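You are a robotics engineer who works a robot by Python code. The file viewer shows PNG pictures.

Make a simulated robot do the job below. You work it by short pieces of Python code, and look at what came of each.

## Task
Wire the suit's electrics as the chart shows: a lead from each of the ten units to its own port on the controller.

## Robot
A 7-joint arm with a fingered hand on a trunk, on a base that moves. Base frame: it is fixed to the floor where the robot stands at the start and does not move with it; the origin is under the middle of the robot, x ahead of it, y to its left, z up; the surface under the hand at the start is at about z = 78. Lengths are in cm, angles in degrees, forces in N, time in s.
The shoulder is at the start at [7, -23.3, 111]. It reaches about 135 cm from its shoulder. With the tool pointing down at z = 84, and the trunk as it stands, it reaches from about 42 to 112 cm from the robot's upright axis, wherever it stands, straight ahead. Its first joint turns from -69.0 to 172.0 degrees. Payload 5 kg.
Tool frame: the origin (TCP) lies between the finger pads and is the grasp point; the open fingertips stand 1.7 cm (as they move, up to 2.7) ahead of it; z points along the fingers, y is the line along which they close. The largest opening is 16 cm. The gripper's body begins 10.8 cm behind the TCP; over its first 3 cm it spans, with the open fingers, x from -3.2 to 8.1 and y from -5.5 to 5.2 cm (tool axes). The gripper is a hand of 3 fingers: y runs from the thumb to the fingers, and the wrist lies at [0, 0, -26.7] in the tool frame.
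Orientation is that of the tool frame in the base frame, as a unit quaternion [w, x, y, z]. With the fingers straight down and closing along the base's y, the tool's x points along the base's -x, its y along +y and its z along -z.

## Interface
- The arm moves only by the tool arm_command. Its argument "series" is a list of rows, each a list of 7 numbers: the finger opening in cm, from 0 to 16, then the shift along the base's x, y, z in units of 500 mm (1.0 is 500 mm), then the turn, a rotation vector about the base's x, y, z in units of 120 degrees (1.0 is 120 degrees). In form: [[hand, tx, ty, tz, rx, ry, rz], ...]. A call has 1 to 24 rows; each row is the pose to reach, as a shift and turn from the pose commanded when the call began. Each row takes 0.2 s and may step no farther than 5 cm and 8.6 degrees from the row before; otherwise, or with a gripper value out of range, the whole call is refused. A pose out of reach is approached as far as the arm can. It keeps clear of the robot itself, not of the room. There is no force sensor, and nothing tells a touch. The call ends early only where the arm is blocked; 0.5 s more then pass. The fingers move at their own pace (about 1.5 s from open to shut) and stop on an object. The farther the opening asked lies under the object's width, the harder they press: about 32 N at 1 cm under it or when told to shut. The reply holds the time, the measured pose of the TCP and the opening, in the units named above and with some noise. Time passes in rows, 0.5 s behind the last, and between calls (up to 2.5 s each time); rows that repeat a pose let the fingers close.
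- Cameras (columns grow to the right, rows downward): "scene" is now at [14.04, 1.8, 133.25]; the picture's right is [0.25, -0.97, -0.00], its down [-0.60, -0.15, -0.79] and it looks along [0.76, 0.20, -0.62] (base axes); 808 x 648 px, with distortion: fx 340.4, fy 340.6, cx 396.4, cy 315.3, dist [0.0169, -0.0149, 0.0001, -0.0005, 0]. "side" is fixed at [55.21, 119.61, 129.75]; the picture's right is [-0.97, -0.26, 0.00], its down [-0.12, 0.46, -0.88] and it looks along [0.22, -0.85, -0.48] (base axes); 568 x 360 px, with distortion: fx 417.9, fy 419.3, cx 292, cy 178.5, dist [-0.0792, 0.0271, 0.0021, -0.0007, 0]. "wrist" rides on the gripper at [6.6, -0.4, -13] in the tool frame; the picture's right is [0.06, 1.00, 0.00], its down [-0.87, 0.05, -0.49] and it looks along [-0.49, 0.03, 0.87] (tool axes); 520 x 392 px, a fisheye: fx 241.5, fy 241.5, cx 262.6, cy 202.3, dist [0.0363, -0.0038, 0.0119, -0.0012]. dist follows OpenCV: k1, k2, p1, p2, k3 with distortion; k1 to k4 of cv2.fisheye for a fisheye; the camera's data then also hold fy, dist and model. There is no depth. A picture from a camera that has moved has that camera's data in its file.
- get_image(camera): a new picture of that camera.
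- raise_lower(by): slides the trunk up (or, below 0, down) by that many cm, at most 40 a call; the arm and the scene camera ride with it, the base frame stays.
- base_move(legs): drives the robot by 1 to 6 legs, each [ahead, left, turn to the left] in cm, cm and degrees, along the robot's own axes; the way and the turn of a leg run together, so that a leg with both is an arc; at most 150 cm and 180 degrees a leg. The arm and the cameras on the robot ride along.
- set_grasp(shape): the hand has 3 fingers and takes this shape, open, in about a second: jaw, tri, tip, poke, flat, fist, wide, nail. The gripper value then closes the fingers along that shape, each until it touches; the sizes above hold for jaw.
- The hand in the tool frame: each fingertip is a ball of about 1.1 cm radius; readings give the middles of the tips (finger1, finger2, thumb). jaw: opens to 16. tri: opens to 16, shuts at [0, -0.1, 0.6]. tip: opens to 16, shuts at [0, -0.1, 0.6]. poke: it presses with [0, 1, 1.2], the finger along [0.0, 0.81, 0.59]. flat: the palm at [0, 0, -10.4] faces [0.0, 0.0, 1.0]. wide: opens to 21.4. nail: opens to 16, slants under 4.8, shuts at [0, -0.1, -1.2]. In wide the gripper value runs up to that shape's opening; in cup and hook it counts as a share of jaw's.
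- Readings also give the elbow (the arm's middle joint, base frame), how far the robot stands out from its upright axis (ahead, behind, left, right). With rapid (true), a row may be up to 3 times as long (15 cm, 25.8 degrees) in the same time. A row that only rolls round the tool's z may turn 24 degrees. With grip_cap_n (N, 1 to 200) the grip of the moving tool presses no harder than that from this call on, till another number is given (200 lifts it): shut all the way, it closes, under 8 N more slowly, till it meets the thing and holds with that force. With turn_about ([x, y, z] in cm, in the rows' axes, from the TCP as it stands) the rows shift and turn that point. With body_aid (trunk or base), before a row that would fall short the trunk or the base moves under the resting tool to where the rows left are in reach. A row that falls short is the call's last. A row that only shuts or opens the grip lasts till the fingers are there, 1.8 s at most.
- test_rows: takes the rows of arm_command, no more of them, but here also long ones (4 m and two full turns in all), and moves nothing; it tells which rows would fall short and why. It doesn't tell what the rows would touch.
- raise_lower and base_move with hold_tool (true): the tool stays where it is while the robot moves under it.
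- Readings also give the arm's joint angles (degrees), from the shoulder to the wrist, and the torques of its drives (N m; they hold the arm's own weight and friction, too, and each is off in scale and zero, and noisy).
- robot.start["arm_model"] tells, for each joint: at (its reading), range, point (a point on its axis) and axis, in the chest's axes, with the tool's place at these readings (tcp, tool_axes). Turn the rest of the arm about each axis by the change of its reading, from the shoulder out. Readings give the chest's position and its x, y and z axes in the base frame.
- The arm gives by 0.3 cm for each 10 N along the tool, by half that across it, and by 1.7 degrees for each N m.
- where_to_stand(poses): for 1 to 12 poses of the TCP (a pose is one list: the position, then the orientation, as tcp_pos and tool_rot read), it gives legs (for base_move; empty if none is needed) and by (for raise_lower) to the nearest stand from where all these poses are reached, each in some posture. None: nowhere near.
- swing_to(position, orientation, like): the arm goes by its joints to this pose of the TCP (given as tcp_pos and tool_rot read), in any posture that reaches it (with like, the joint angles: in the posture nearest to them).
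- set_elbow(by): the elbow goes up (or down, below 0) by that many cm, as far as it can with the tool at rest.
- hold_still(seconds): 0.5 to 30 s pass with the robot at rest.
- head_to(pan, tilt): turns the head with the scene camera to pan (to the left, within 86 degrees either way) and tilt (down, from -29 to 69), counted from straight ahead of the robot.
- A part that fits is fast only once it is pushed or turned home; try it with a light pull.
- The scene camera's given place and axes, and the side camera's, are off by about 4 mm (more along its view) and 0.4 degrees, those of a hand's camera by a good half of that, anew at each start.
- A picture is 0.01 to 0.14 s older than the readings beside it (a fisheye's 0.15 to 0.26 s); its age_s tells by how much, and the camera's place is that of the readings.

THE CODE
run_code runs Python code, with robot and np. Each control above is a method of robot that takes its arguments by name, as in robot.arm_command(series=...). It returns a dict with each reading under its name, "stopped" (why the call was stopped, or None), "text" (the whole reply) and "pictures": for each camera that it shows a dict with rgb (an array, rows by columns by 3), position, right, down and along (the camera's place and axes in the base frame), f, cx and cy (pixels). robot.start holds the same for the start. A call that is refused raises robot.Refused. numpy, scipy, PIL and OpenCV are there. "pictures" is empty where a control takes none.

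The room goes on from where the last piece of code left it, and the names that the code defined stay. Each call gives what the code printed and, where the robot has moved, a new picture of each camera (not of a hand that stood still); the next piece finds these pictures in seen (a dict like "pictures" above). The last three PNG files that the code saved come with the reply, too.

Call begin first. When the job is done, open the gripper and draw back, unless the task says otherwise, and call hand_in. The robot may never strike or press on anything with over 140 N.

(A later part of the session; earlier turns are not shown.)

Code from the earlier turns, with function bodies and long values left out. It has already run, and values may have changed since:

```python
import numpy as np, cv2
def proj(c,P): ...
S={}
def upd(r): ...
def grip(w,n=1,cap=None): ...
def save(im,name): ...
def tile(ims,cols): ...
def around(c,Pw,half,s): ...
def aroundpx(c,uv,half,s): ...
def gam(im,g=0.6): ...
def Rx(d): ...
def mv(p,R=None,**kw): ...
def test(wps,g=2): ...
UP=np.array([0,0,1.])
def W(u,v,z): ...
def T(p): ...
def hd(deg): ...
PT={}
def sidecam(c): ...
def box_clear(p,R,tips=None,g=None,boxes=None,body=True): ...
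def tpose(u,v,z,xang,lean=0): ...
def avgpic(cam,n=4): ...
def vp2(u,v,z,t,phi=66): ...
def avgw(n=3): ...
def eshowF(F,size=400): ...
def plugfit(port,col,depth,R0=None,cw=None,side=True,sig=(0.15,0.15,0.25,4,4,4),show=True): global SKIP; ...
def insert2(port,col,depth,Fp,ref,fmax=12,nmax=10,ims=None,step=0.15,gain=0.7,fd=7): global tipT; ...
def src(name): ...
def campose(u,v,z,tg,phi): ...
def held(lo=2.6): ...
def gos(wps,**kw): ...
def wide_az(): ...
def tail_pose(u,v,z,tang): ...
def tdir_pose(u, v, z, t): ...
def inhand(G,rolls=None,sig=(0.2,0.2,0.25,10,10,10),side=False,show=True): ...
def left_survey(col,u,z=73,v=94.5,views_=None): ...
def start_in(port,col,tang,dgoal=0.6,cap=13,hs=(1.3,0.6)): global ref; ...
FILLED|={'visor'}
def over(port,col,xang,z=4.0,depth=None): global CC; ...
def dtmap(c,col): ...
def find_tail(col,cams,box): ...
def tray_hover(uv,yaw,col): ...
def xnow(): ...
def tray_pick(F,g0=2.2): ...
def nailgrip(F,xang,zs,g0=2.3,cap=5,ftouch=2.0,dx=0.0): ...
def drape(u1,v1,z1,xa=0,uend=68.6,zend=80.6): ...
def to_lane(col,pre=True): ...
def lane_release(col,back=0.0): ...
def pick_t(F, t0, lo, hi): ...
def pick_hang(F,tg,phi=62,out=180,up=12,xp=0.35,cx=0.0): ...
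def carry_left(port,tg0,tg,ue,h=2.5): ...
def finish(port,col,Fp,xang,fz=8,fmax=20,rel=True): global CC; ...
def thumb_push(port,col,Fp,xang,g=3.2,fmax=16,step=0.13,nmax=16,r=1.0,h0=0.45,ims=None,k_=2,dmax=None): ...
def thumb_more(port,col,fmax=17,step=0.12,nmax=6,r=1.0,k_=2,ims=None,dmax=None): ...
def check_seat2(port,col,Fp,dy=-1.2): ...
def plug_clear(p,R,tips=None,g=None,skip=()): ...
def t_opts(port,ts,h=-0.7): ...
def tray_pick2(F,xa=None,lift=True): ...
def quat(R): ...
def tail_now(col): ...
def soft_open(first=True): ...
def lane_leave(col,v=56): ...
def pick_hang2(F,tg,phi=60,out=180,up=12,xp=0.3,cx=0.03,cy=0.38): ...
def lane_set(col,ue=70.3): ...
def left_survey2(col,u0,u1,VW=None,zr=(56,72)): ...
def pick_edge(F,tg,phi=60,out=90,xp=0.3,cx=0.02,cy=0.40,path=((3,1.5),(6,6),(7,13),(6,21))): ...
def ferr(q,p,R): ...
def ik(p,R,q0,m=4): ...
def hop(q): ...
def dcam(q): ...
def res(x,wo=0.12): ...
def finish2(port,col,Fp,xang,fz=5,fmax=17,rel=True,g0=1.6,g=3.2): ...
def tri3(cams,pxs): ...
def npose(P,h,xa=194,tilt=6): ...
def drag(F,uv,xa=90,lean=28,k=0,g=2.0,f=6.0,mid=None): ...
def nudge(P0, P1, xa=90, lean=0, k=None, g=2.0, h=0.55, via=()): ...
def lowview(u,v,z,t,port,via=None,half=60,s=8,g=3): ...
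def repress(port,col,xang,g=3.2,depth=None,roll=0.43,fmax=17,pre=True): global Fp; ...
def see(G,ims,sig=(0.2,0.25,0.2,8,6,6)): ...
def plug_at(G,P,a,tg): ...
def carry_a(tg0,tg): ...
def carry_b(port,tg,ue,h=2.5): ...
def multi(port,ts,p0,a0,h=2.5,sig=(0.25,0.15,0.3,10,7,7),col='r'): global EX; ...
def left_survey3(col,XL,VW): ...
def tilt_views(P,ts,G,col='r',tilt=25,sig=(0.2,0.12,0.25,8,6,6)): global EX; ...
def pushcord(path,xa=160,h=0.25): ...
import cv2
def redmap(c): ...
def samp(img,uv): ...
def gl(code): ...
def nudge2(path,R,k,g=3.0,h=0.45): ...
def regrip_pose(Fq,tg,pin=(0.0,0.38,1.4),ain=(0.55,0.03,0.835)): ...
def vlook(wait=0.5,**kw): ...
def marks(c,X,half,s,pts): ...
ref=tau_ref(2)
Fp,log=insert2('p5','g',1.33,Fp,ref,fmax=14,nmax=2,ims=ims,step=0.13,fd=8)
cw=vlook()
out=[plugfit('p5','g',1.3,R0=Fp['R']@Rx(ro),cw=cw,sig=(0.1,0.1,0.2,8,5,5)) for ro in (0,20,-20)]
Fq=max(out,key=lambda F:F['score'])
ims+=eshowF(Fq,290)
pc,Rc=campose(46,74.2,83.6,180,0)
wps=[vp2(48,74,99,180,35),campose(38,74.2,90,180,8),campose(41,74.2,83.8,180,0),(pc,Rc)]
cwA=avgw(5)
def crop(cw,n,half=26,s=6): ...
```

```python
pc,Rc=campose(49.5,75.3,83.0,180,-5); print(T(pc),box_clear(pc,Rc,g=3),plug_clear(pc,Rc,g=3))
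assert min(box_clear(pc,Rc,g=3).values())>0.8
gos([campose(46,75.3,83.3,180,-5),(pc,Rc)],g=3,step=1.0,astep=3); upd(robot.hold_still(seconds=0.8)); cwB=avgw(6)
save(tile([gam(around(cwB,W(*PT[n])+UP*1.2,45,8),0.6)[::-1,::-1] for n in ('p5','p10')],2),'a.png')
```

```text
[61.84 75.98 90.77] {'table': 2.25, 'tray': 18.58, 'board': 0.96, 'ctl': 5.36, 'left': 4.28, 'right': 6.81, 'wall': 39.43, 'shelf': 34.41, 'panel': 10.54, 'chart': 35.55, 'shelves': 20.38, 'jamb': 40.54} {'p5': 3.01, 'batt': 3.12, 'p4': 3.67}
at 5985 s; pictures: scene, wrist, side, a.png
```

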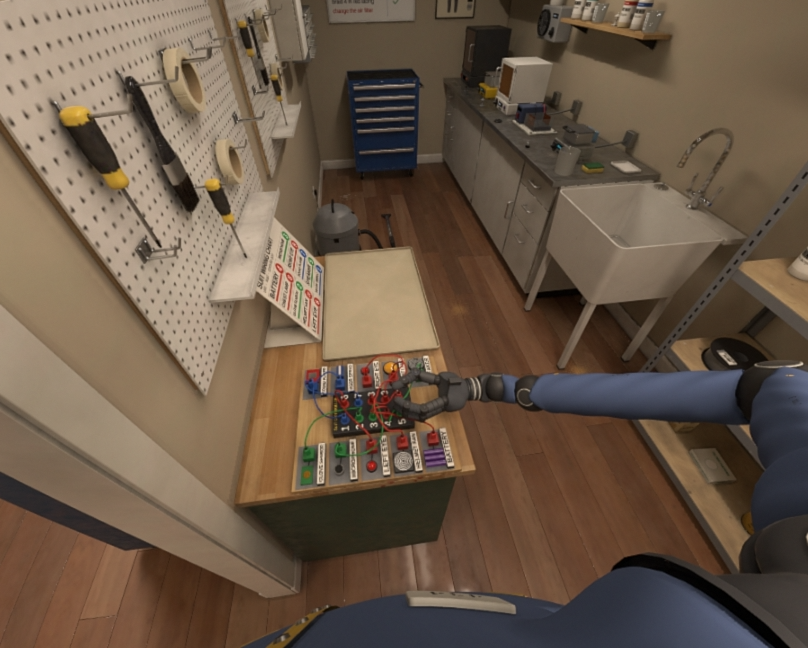

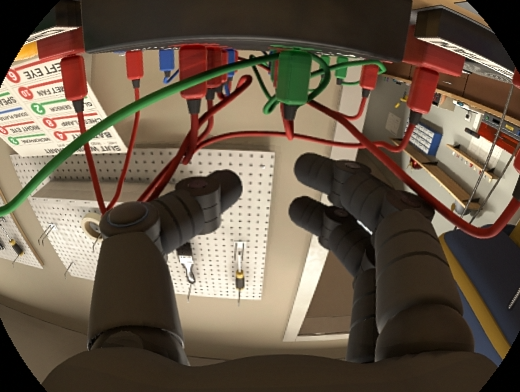

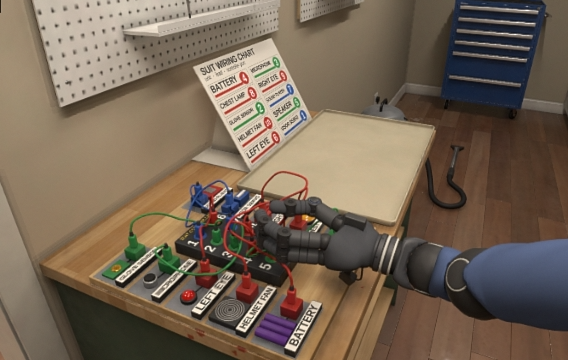

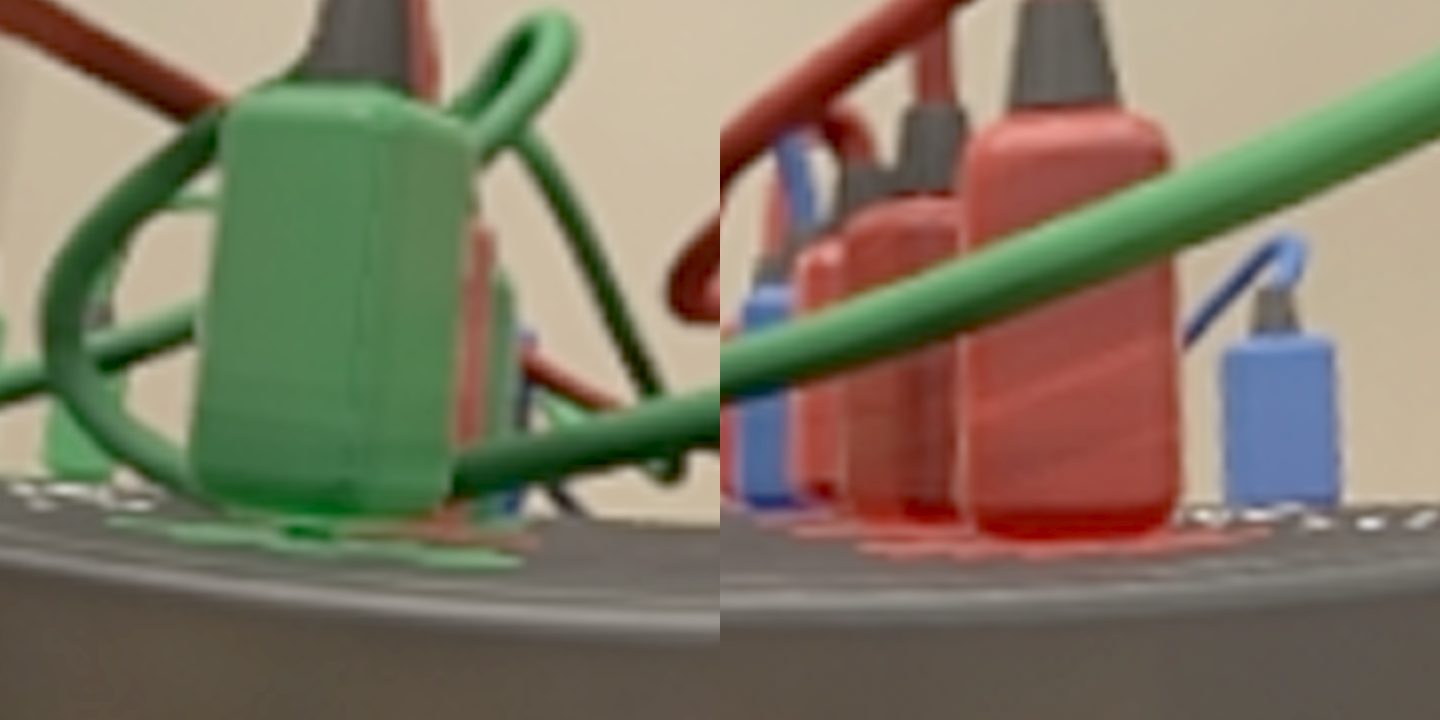

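```python
pc,Rc=campose(42,68,82.7,190,-5); print(T(pc),box_clear(pc,Rc,g=3),plug_clear(pc,Rc,g=3))
assert min(box_clear(pc,Rc,g=3).values())>0.8
gos([campose(41,75.3,83.3,180,-5),campose(39,68,83.3,190,-5),(pc,Rc)],g=3,step=1.2,astep=3); upd(robot.hold_still(seconds=0.8)); cwC=avgw(6)
save(tile([gam(around(cwC,W(*PT[n])+UP*1.2,45,6),0.6)[::-1,::-1] for n in ('p5','chest','speaker')],3),'a.png'); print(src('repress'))
```

```text
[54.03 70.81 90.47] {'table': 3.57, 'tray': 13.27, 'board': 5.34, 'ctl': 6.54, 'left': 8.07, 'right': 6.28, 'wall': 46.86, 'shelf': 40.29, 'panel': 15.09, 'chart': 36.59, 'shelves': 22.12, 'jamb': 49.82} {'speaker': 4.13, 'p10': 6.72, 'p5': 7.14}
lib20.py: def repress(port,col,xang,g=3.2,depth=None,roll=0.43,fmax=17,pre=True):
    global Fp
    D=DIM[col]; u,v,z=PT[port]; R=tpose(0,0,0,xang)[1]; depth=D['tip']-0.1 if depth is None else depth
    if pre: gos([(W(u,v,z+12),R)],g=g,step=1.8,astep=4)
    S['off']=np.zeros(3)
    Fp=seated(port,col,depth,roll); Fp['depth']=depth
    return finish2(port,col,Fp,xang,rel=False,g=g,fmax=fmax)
at 5993 s; pictures: scene, wrist, side, a.png
```

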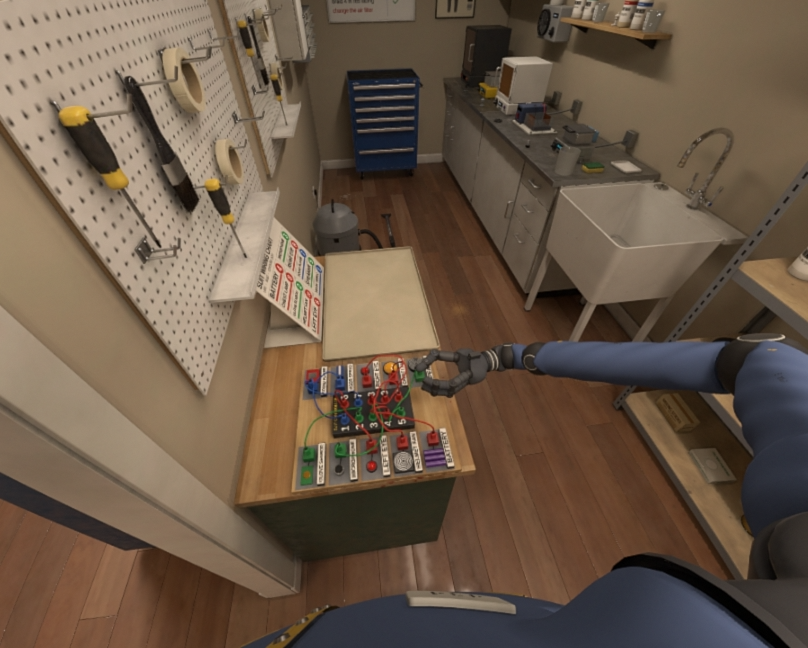

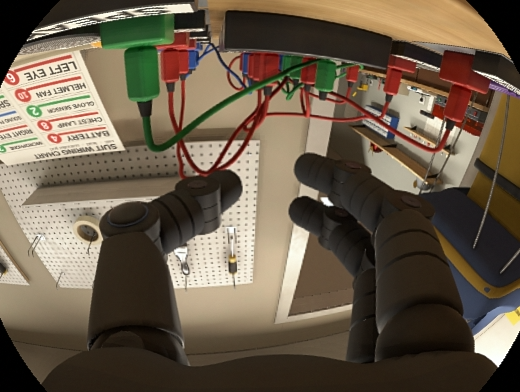

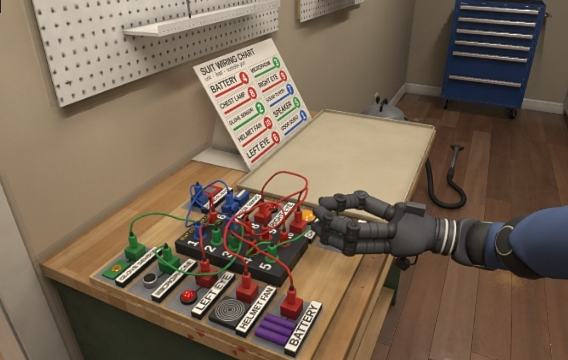

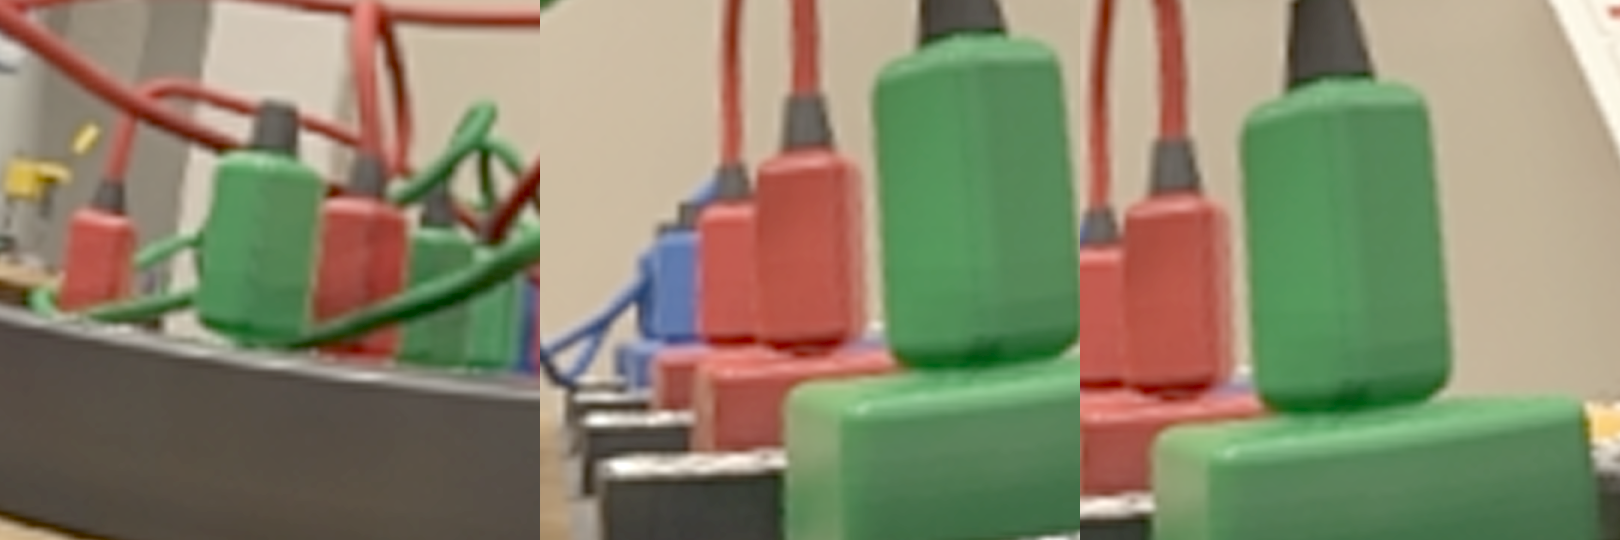

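```python
gos([campose(35,68,84.5,190,-3),campose(35,70,93,190,10),vp2(50,72,100,190,45)],g=5,step=1.8,astep=4)
print(test([tpose(58,70,98,225)],g=5)[:100])
gos([tpose(58,70,98,225)],g=5,step=1.8,astep=4); cwT=vlook(0.8); cd=sidecam(avgpic('side',3)[0]); cs_=avgpic('scene',3)[0]
save(tile([gam(around(cwT,W(59,72,84),80,5),0.7),gam(around(cd,W(59,72,85),50,8),0.7)],2),'a.png'); print(proj(cwT,W(59,72,84)),proj(cd,W(59,72,85)))
```

```text
every row is in reach
fingertips at the last pose, as now bent (base frame): [[65.3, 61.3, 97.3], [6
[[272.34 154.79]] [[294.98 234.72]]
at 6002 s; pictures: scene, wrist, side, a.png
```

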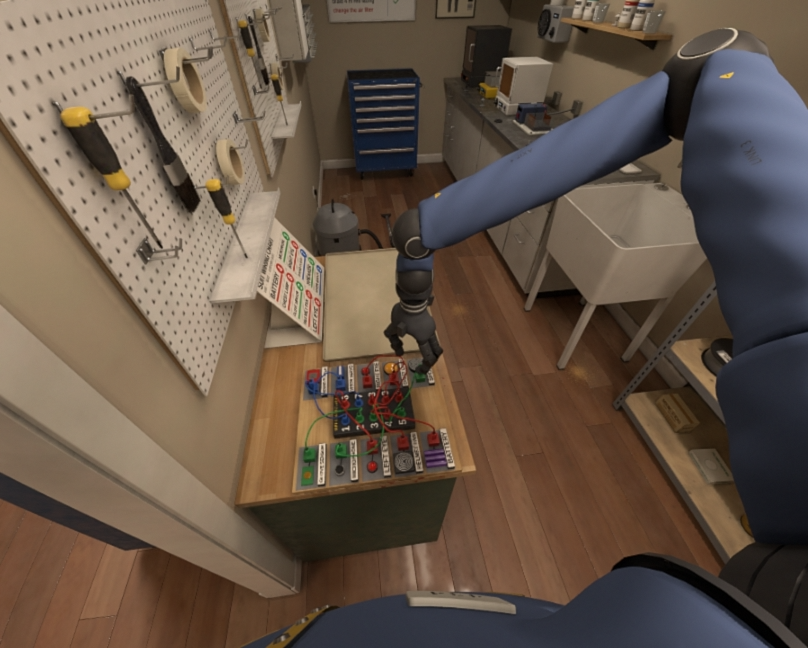

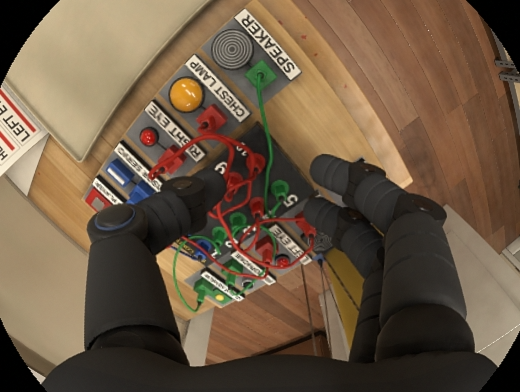

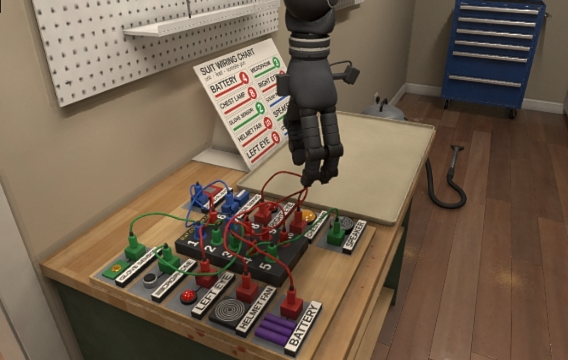

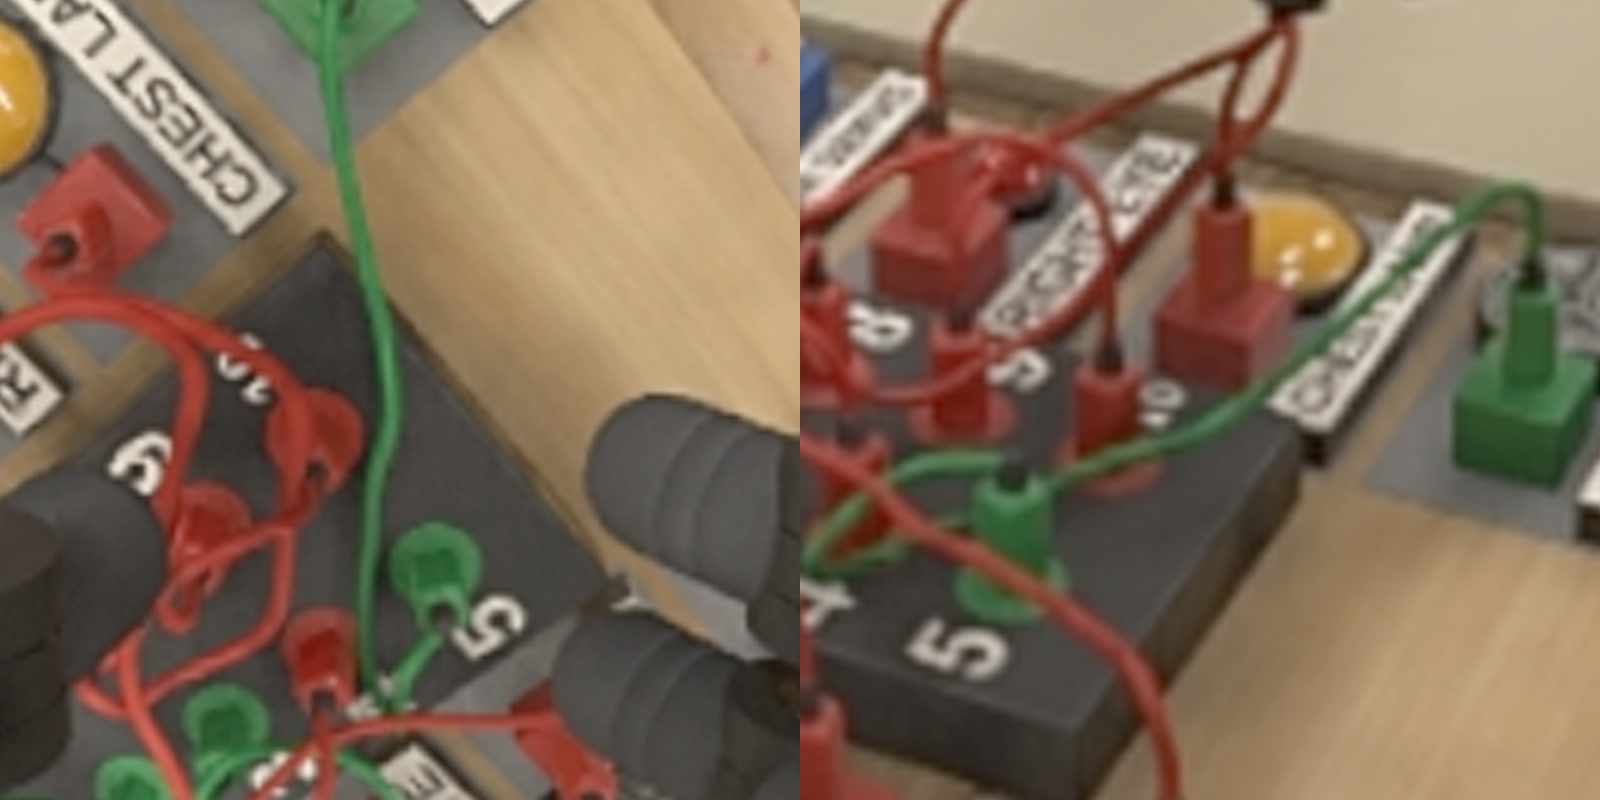

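```python
u,v,z=PT['p5']
for xa in (235,250,265):
    R=tpose(0,0,0,xa)[1]; p=W(u,v,z+4.4)-R@np.array([0,-2.7,0.55]); print(xa,test([(p+UP*8,R),(p,R)],g=3.2)[:80].replace('\n',' '),plug_clear(p,R,g=3.2))
```

```text
235 every row is in reach fingertips at the last pose, as now bent (base frame): [[6 {'p5': 0.0, 'p4': 2.38, 'batt': 3.26}
250 every row is in reach fingertips at the last pose, as now bent (base frame): [[6 {'p5': 0.0, 'p4': 2.37, 'p10': 3.28}
265 every row is in reach fingertips at the last pose, as now bent (base frame): [[6 {'p5': 0.0, 'p4': 2.37, 'p10': 3.29}
at 6002 s; pictures: scene, wrist, side
```

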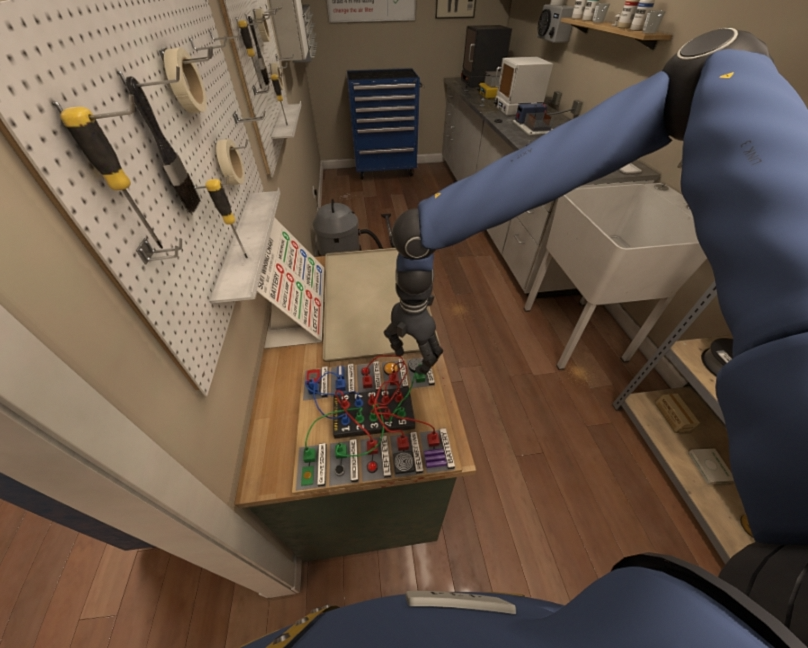

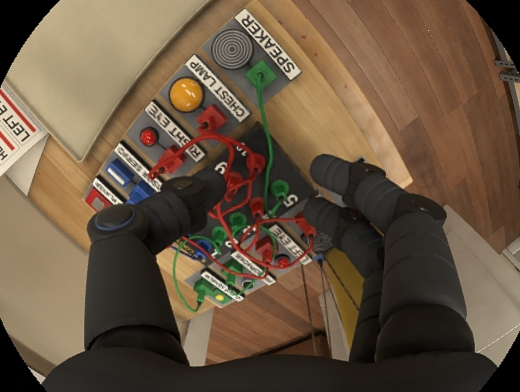

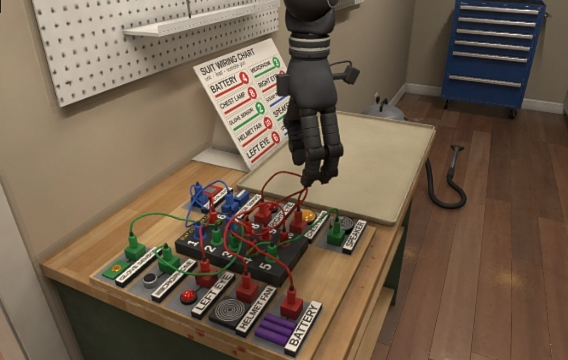

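```python
R=tpose(0,0,0,262)[1]; gos([(W(u-1.5,v,z+13),R)],g=3.2,step=1.8,astep=4)
F_,log=repress('p5','g',262,g=3.2,depth=1.27,roll=70,fmax=18,pre=False)
```

```text
depth 1.25 axis [ 0.02 -0.01 -1.  ] n [ 0.43  0.9  -0.  ] [77, 50] sdz 0.05
  depth 1.26 axis [ 0.02 -0.01 -1.  ] n [0.61 0.79 0.  ] [76, 53] sdz 0.05
  depth 1.22 axis [ 0.01  0.   -1.  ] n [0. 1. 0.] [65, 51] sdz 0.05
  d 0.95 F 0.8 [-0.05  0.02] [-0.08 -2.77  0.55]
  d 1.07 F 1.0 [-0.03  0.02] [-0.08 -2.77  0.55]
  d 1.13 F 3.1 [-0.09 -0.  ] [-0.08 -2.77  0.55]
  d 1.03 F 7.1 [-0.08 -0.12] [ 0.03 -2.73  0.44]
  d 1.04 F 7.7 [ 0.08 -0.08] [-0.04 -2.78  0.36]
  d 1.20 F 8.1 [-0.03 -0.02] [-0.05 -2.73  0.47]
  d 1.21 F 12.3 [0.08 0.03] [-0.09 -2.84  0.39]
  d 1.29 F 14.1 [ 0.06 -0.04] [-0.04 -2.78  0.53]
  d 1.33 F 19.2 [ 0.01 -0.02] [-0.04 -2.78  0.53]
  depth 1.35 axis [ 0.   -0.02 -1.  ] n [ 0.38  0.93 -0.02] [107, 47] sdz 0.05
  depth 1.35 axis [ 0.   -0.02 -1.  ] n [ 0.4   0.92 -0.02] [106, 46] sdz 0.05
  depth 1.34 axis [-0.   -0.02 -1.  ] n [ 0.95 -0.31  0.  ] [101, 46] sdz 0.05
[84, 73, 79]
at 6025 s; pictures: scene, wrist, side, a.png, b.png
```

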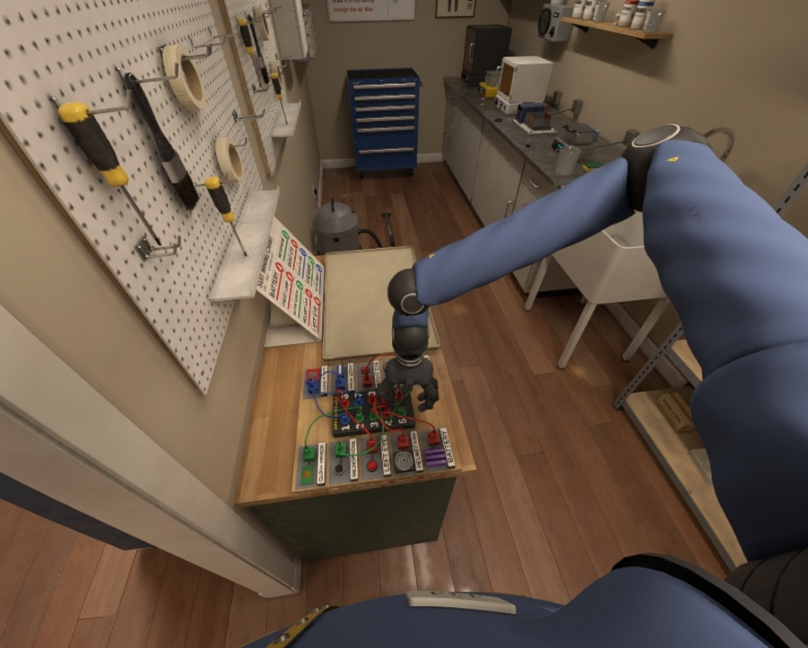

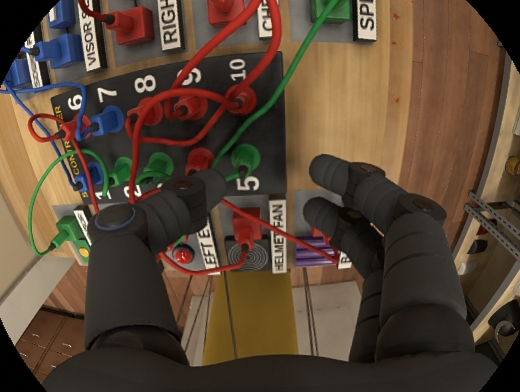

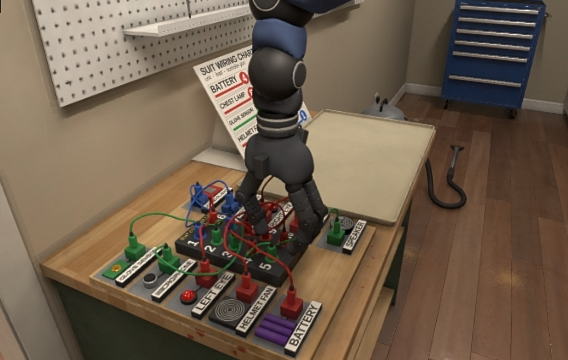

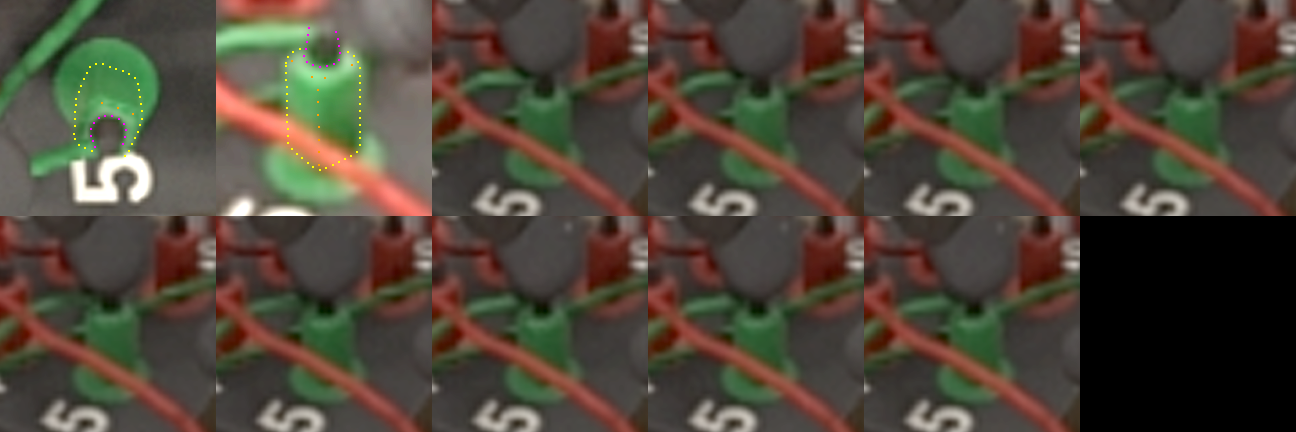

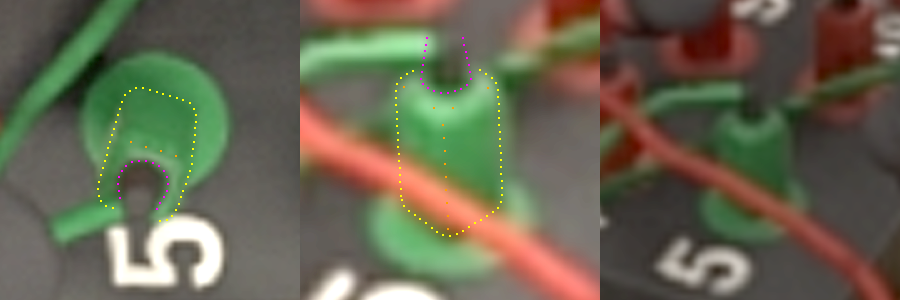

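```python
mv(S['cp']+S['cR'][:,1]*3+UP*0.5,g=3,step=0.8); mv(S['cp']+S['cR'][:,1]*3+UP*10,g=3,step=1.3)
wps=[vp2(49,74,101,200,55),vp2(48,74,99,180,35),campose(38,74.2,90,180,8),campose(41,75.3,83.8,180,-3),campose(46,75.3,83.3,180,-5),campose(49.5,75.3,83.1,180,-5)]
print(test(wps,g=3)[:60]); gos(wps,g=3,step=1.6,astep=4); upd(robot.hold_still(seconds=0.8)); cwB=avgw(6)
save(tile([gam(around(cwB,W(*PT[n])+UP*1.2,40,7),0.6)[::-1,::-1] for n in ('fan','p5','p10')],3),'a.png')
```

```text
every row is in reach
fingertips at the last pose, as now be
at 6045 s; pictures: scene, wrist, side, a.png
```

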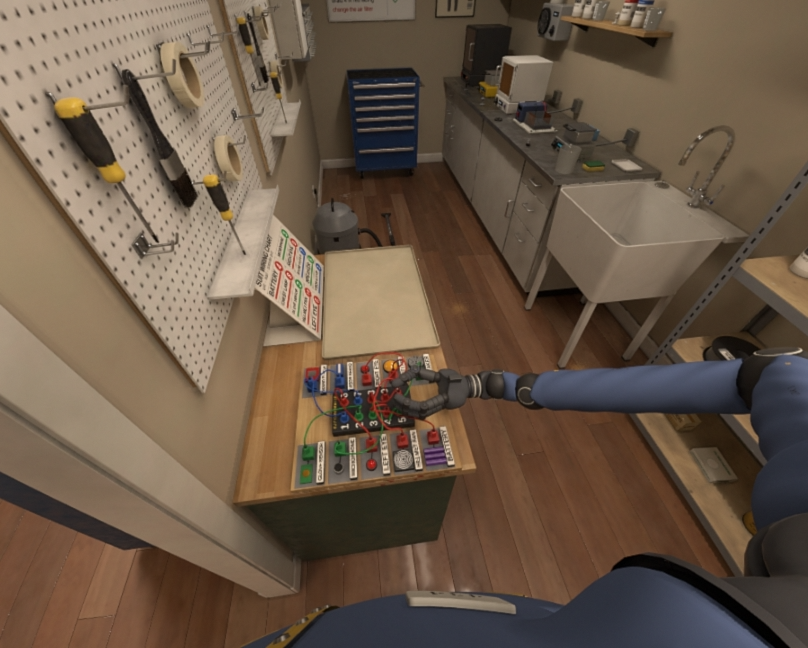

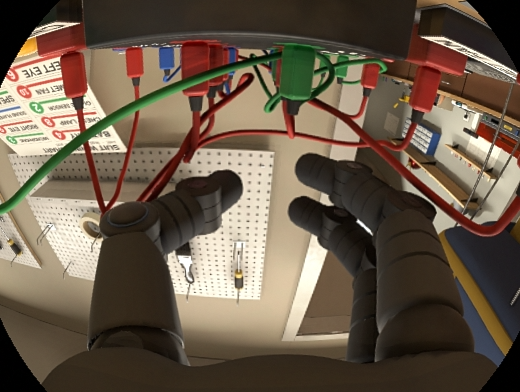

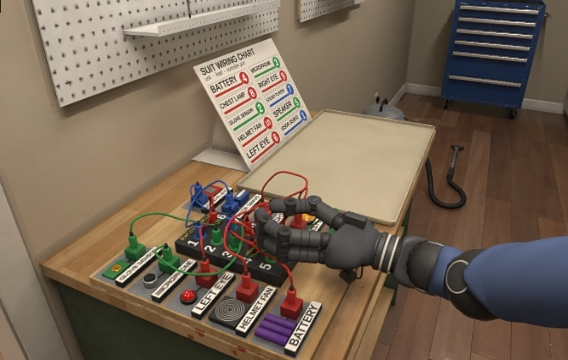

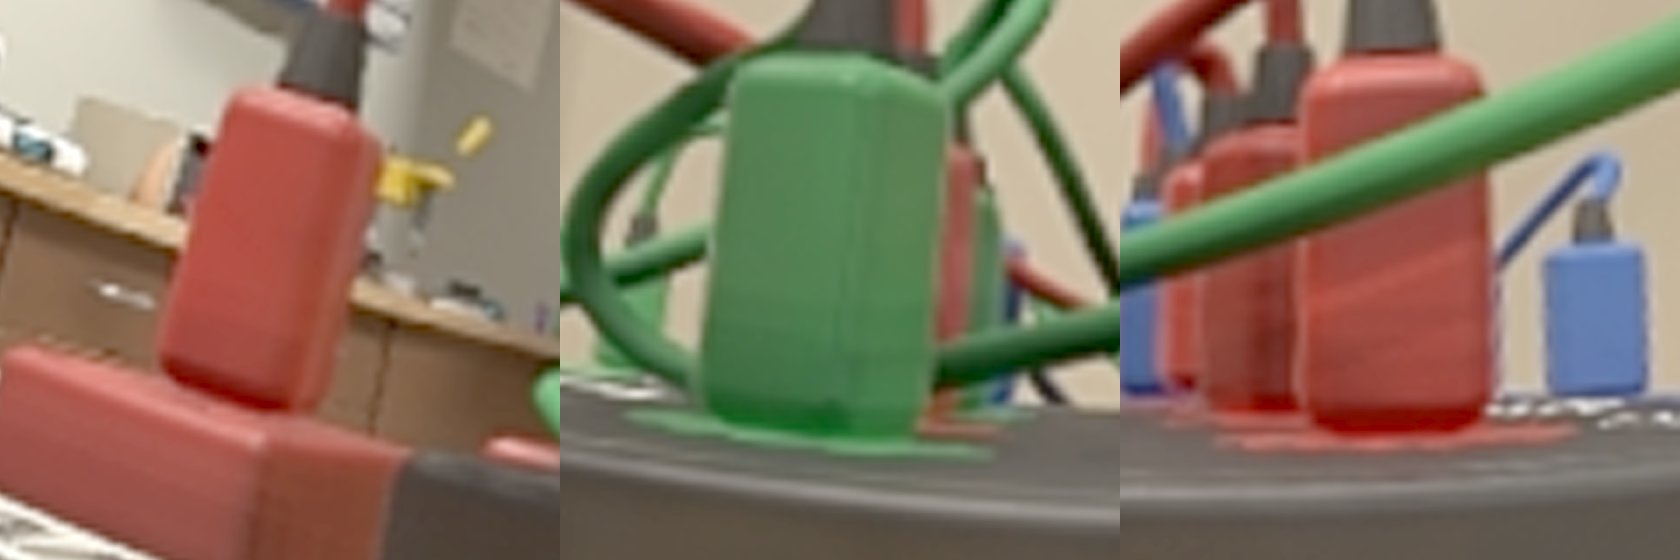

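```python
def graze(u,v,z,t,phi=-5,via=(),names=(),half=None,name='a.png',cols=5):
    pc,Rc=campose(u,v,z,t,phi); cl=box_clear(pc,Rc,g=3); pl=plug_clear(pc,Rc,g=3); print(min(cl.items(),key=lambda x:x[1]),pl)
    assert min(cl.values())>0.8 and min(pl.values())>1.5
    wps=list(via)+[(pc,Rc)]; tx=test(wps,g=3); assert tx.startswith('every'),tx
    gos(wps,g=3,step=1.3,astep=3); upd(robot.hold_still(seconds=0.8)); cw=avgw(6); showg(cw,names,name,cols); return cw
def showg(cw,names,name='a.png',cols=5,px=330):
    ims=[]
    for n in names:
        X=W(*PT[n])+UP*1.2; q=proj(cw,X)[0]; sc=np.linalg.norm(proj(cw,X+UP*0.5)[0]-proj(cw,X-UP*0.5)[0]); d=proj(cw,X+UP*0.5)[0]-proj(cw,X-UP*0.5)[0]; d/=np.linalg.norm(d)
        s=px/(4.6*sc); r=np.array([-d[1],d[0]]); M=np.array([r/s,-d/s]).T; M=np.c_[M,q-M@[px/2,px/2]]
        im=gam(cv2.warpAffine(cw['rgb'],M,(px,px),flags=cv2.INTER_CUBIC|cv2.WARP_INVERSE_MAP),0.6).copy(); cv2.putText(im,'%s %.0fpx/cm'%(n,sc),(4,18),0,0.55,(255,255,0),2); ims.append(im)
    if ims: save(tile(ims,cols),name)
cw1=graze(43,80.3,82.9,176,via=[campose(41,75.3,83.3,180,-5),campose(40,80.3,83.2,176,-5)],names=('batt','fan','leye','mic','glove','p1','p2','p3','p4','p5'))
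```

```text
('table', 3.32) {'batt': 2.5, 'fan': 5.93, 'p5': 6.3}
at 6053 s; pictures: scene, wrist, side, a.png
```

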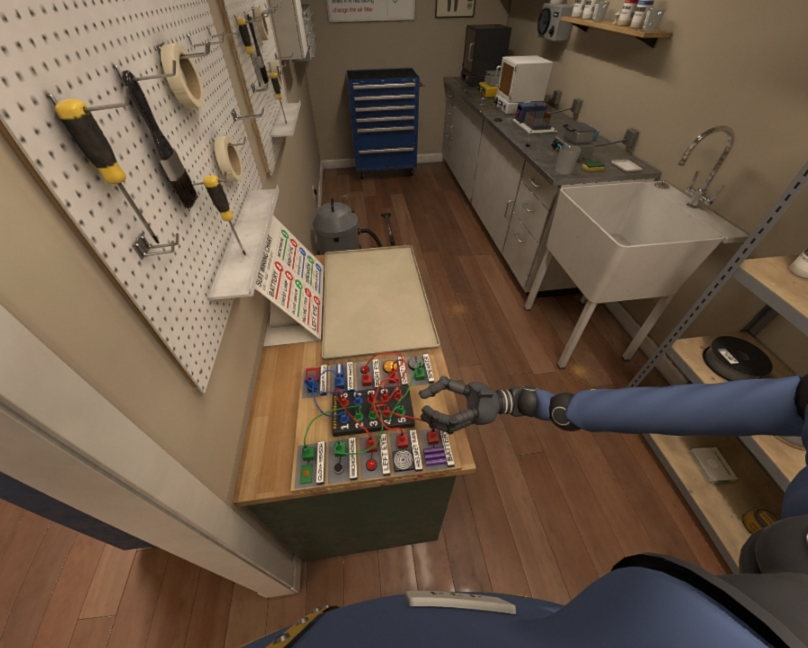

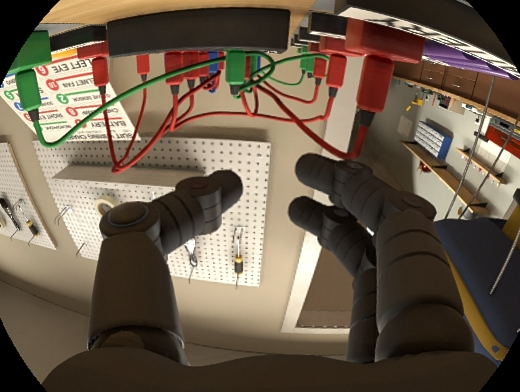

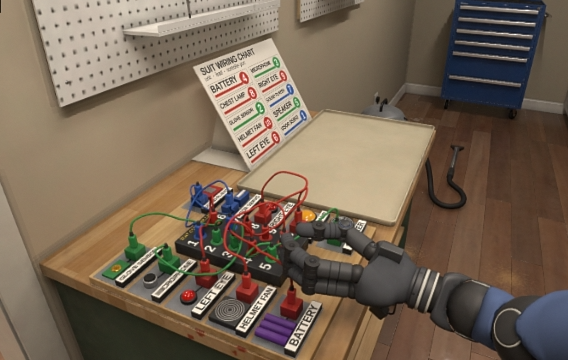

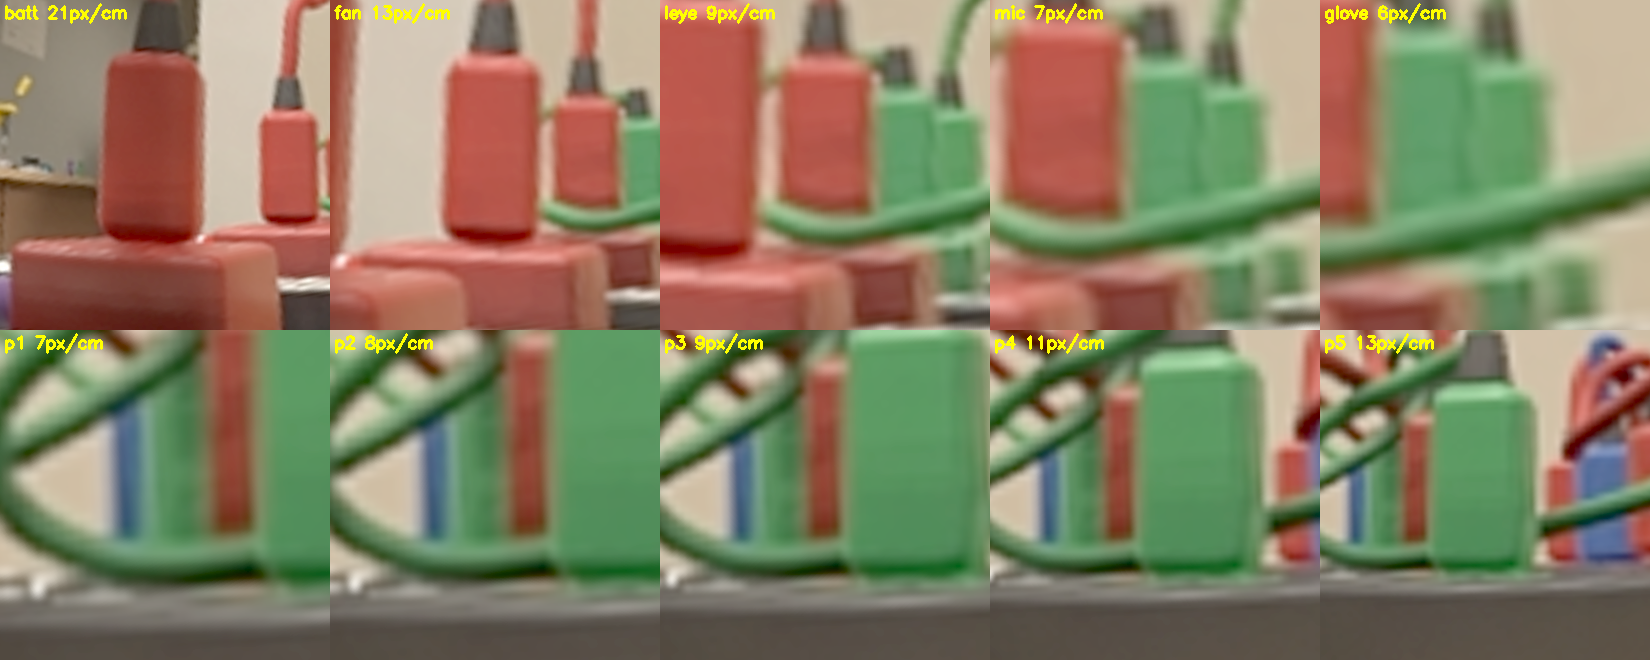

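```python
via=[campose(37,80.3,83.5,176,-5),campose(35,70,92,185,8),campose(42,50,95,200,10)]
for (u_,v_,t_) in ((52,52,215),(60,50,225),(62,49,240),(68,49,235),(72,48,255),(78,48,270)):
    pc,Rc=campose(u_,v_,83.3,t_,0); print(u_,v_,t_,T(pc),min(box_clear(pc,Rc,g=3).items(),key=lambda x:x[1]),test(via+[campose(u_-3,v_-2,90,t_,6),(pc,Rc)],g=3)[:200].replace('\n',' '))
```

```text
52 52 215 [62.23 60.   89.96] ('tray', 0.96) every row is in reach fingertips at the last pose, as now bent (base frame): [[70.5, 51.3, 88.4], [70.5, 51.3, 91.4], [72.7, 46.5, 89.9]]
60 50 225 [68.69 59.65 89.96] ('tray', 0.96) every row is in reach fingertips at the last pose, as now bent (base frame): [[76.4, 49.8, 88.4], [76.4, 49.7, 91.4], [79.4, 45.4, 89.9]]
62 49 240 [67.9  60.57 89.96] ('tray', 0.96) would fall short: row 5 (row 5: joint 6 at its end (1 is at the shoulder); short by 5.1 cm and 6.0 degrees; the last pose is in reach with the trunk moved by -20.0 cm; with body_aid the robot looks fo
68 49 235 [74.88 60.01 89.96] ('tray', 0.96) would fall short: row 5 (row 5: joint 6 at its end (1 is at the shoulder); short by 1.1 cm and 1.0 degrees; the last pose is in reach with the trunk moved by -5.0 cm; with body_aid the robot looks for
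72 48 255 [74.7  60.7  89.96] ('tray', 0.96) would fall short: row 4, 5 (row 4: joint 6 at its end (1 is at the shoulder); short by 4.2 cm and 14.0 degrees; no clear posture reaches the last pose from here; it does with the base 10.0 cm ahead an
78 48 270 [77.32 60.97 89.96] ('tray', 0.96) would fall short: row 4, 5 (row 4: joint 6 at its end (1 is at the shoulder); short by 8.5 cm and 29.0 degrees; no clear posture reaches the last pose from here; it does with the base 20.0 cm ahead an
at 6053 s; pictures: scene, wrist, side
```

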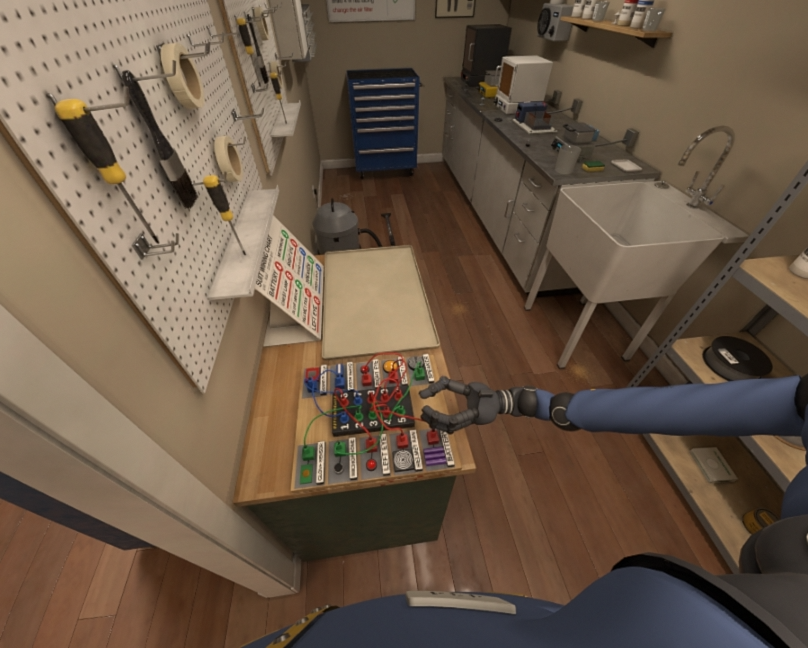

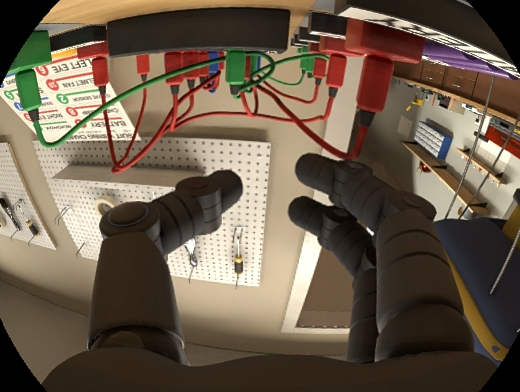

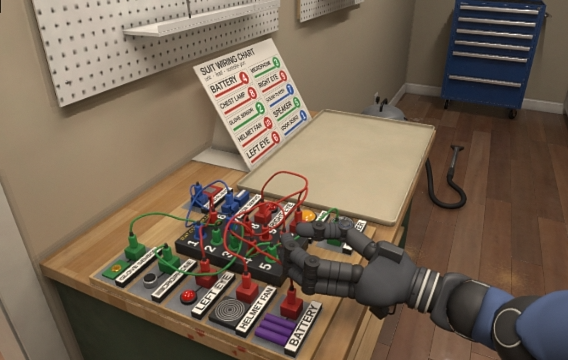

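```python
via=[campose(37,80.3,83.5,176,-5),campose(33,70,93,185,8),campose(42,47,95,205,10),campose(57,45,90,222,6)]
cw2=graze(60,47.5,83.35,222,phi=0,via=via,names=('speaker','chest','reye','visor','sound','p10','p9','p8','p7','p6'))
cw3=graze(70,48,83.35,224,phi=0,names=('reye','visor','sound','p8','p7','p6'),name='b.png',cols=3)
```

```text
('tray', 1.01) {'reye': 5.06, 'chest': 5.25, 'speaker': 8.86}
('tray', 1.01) {'visor': 4.06, 'reye': 5.33, 'sound': 8.32}
at 6075 s; pictures: scene, wrist, side, a.png, b.png
```

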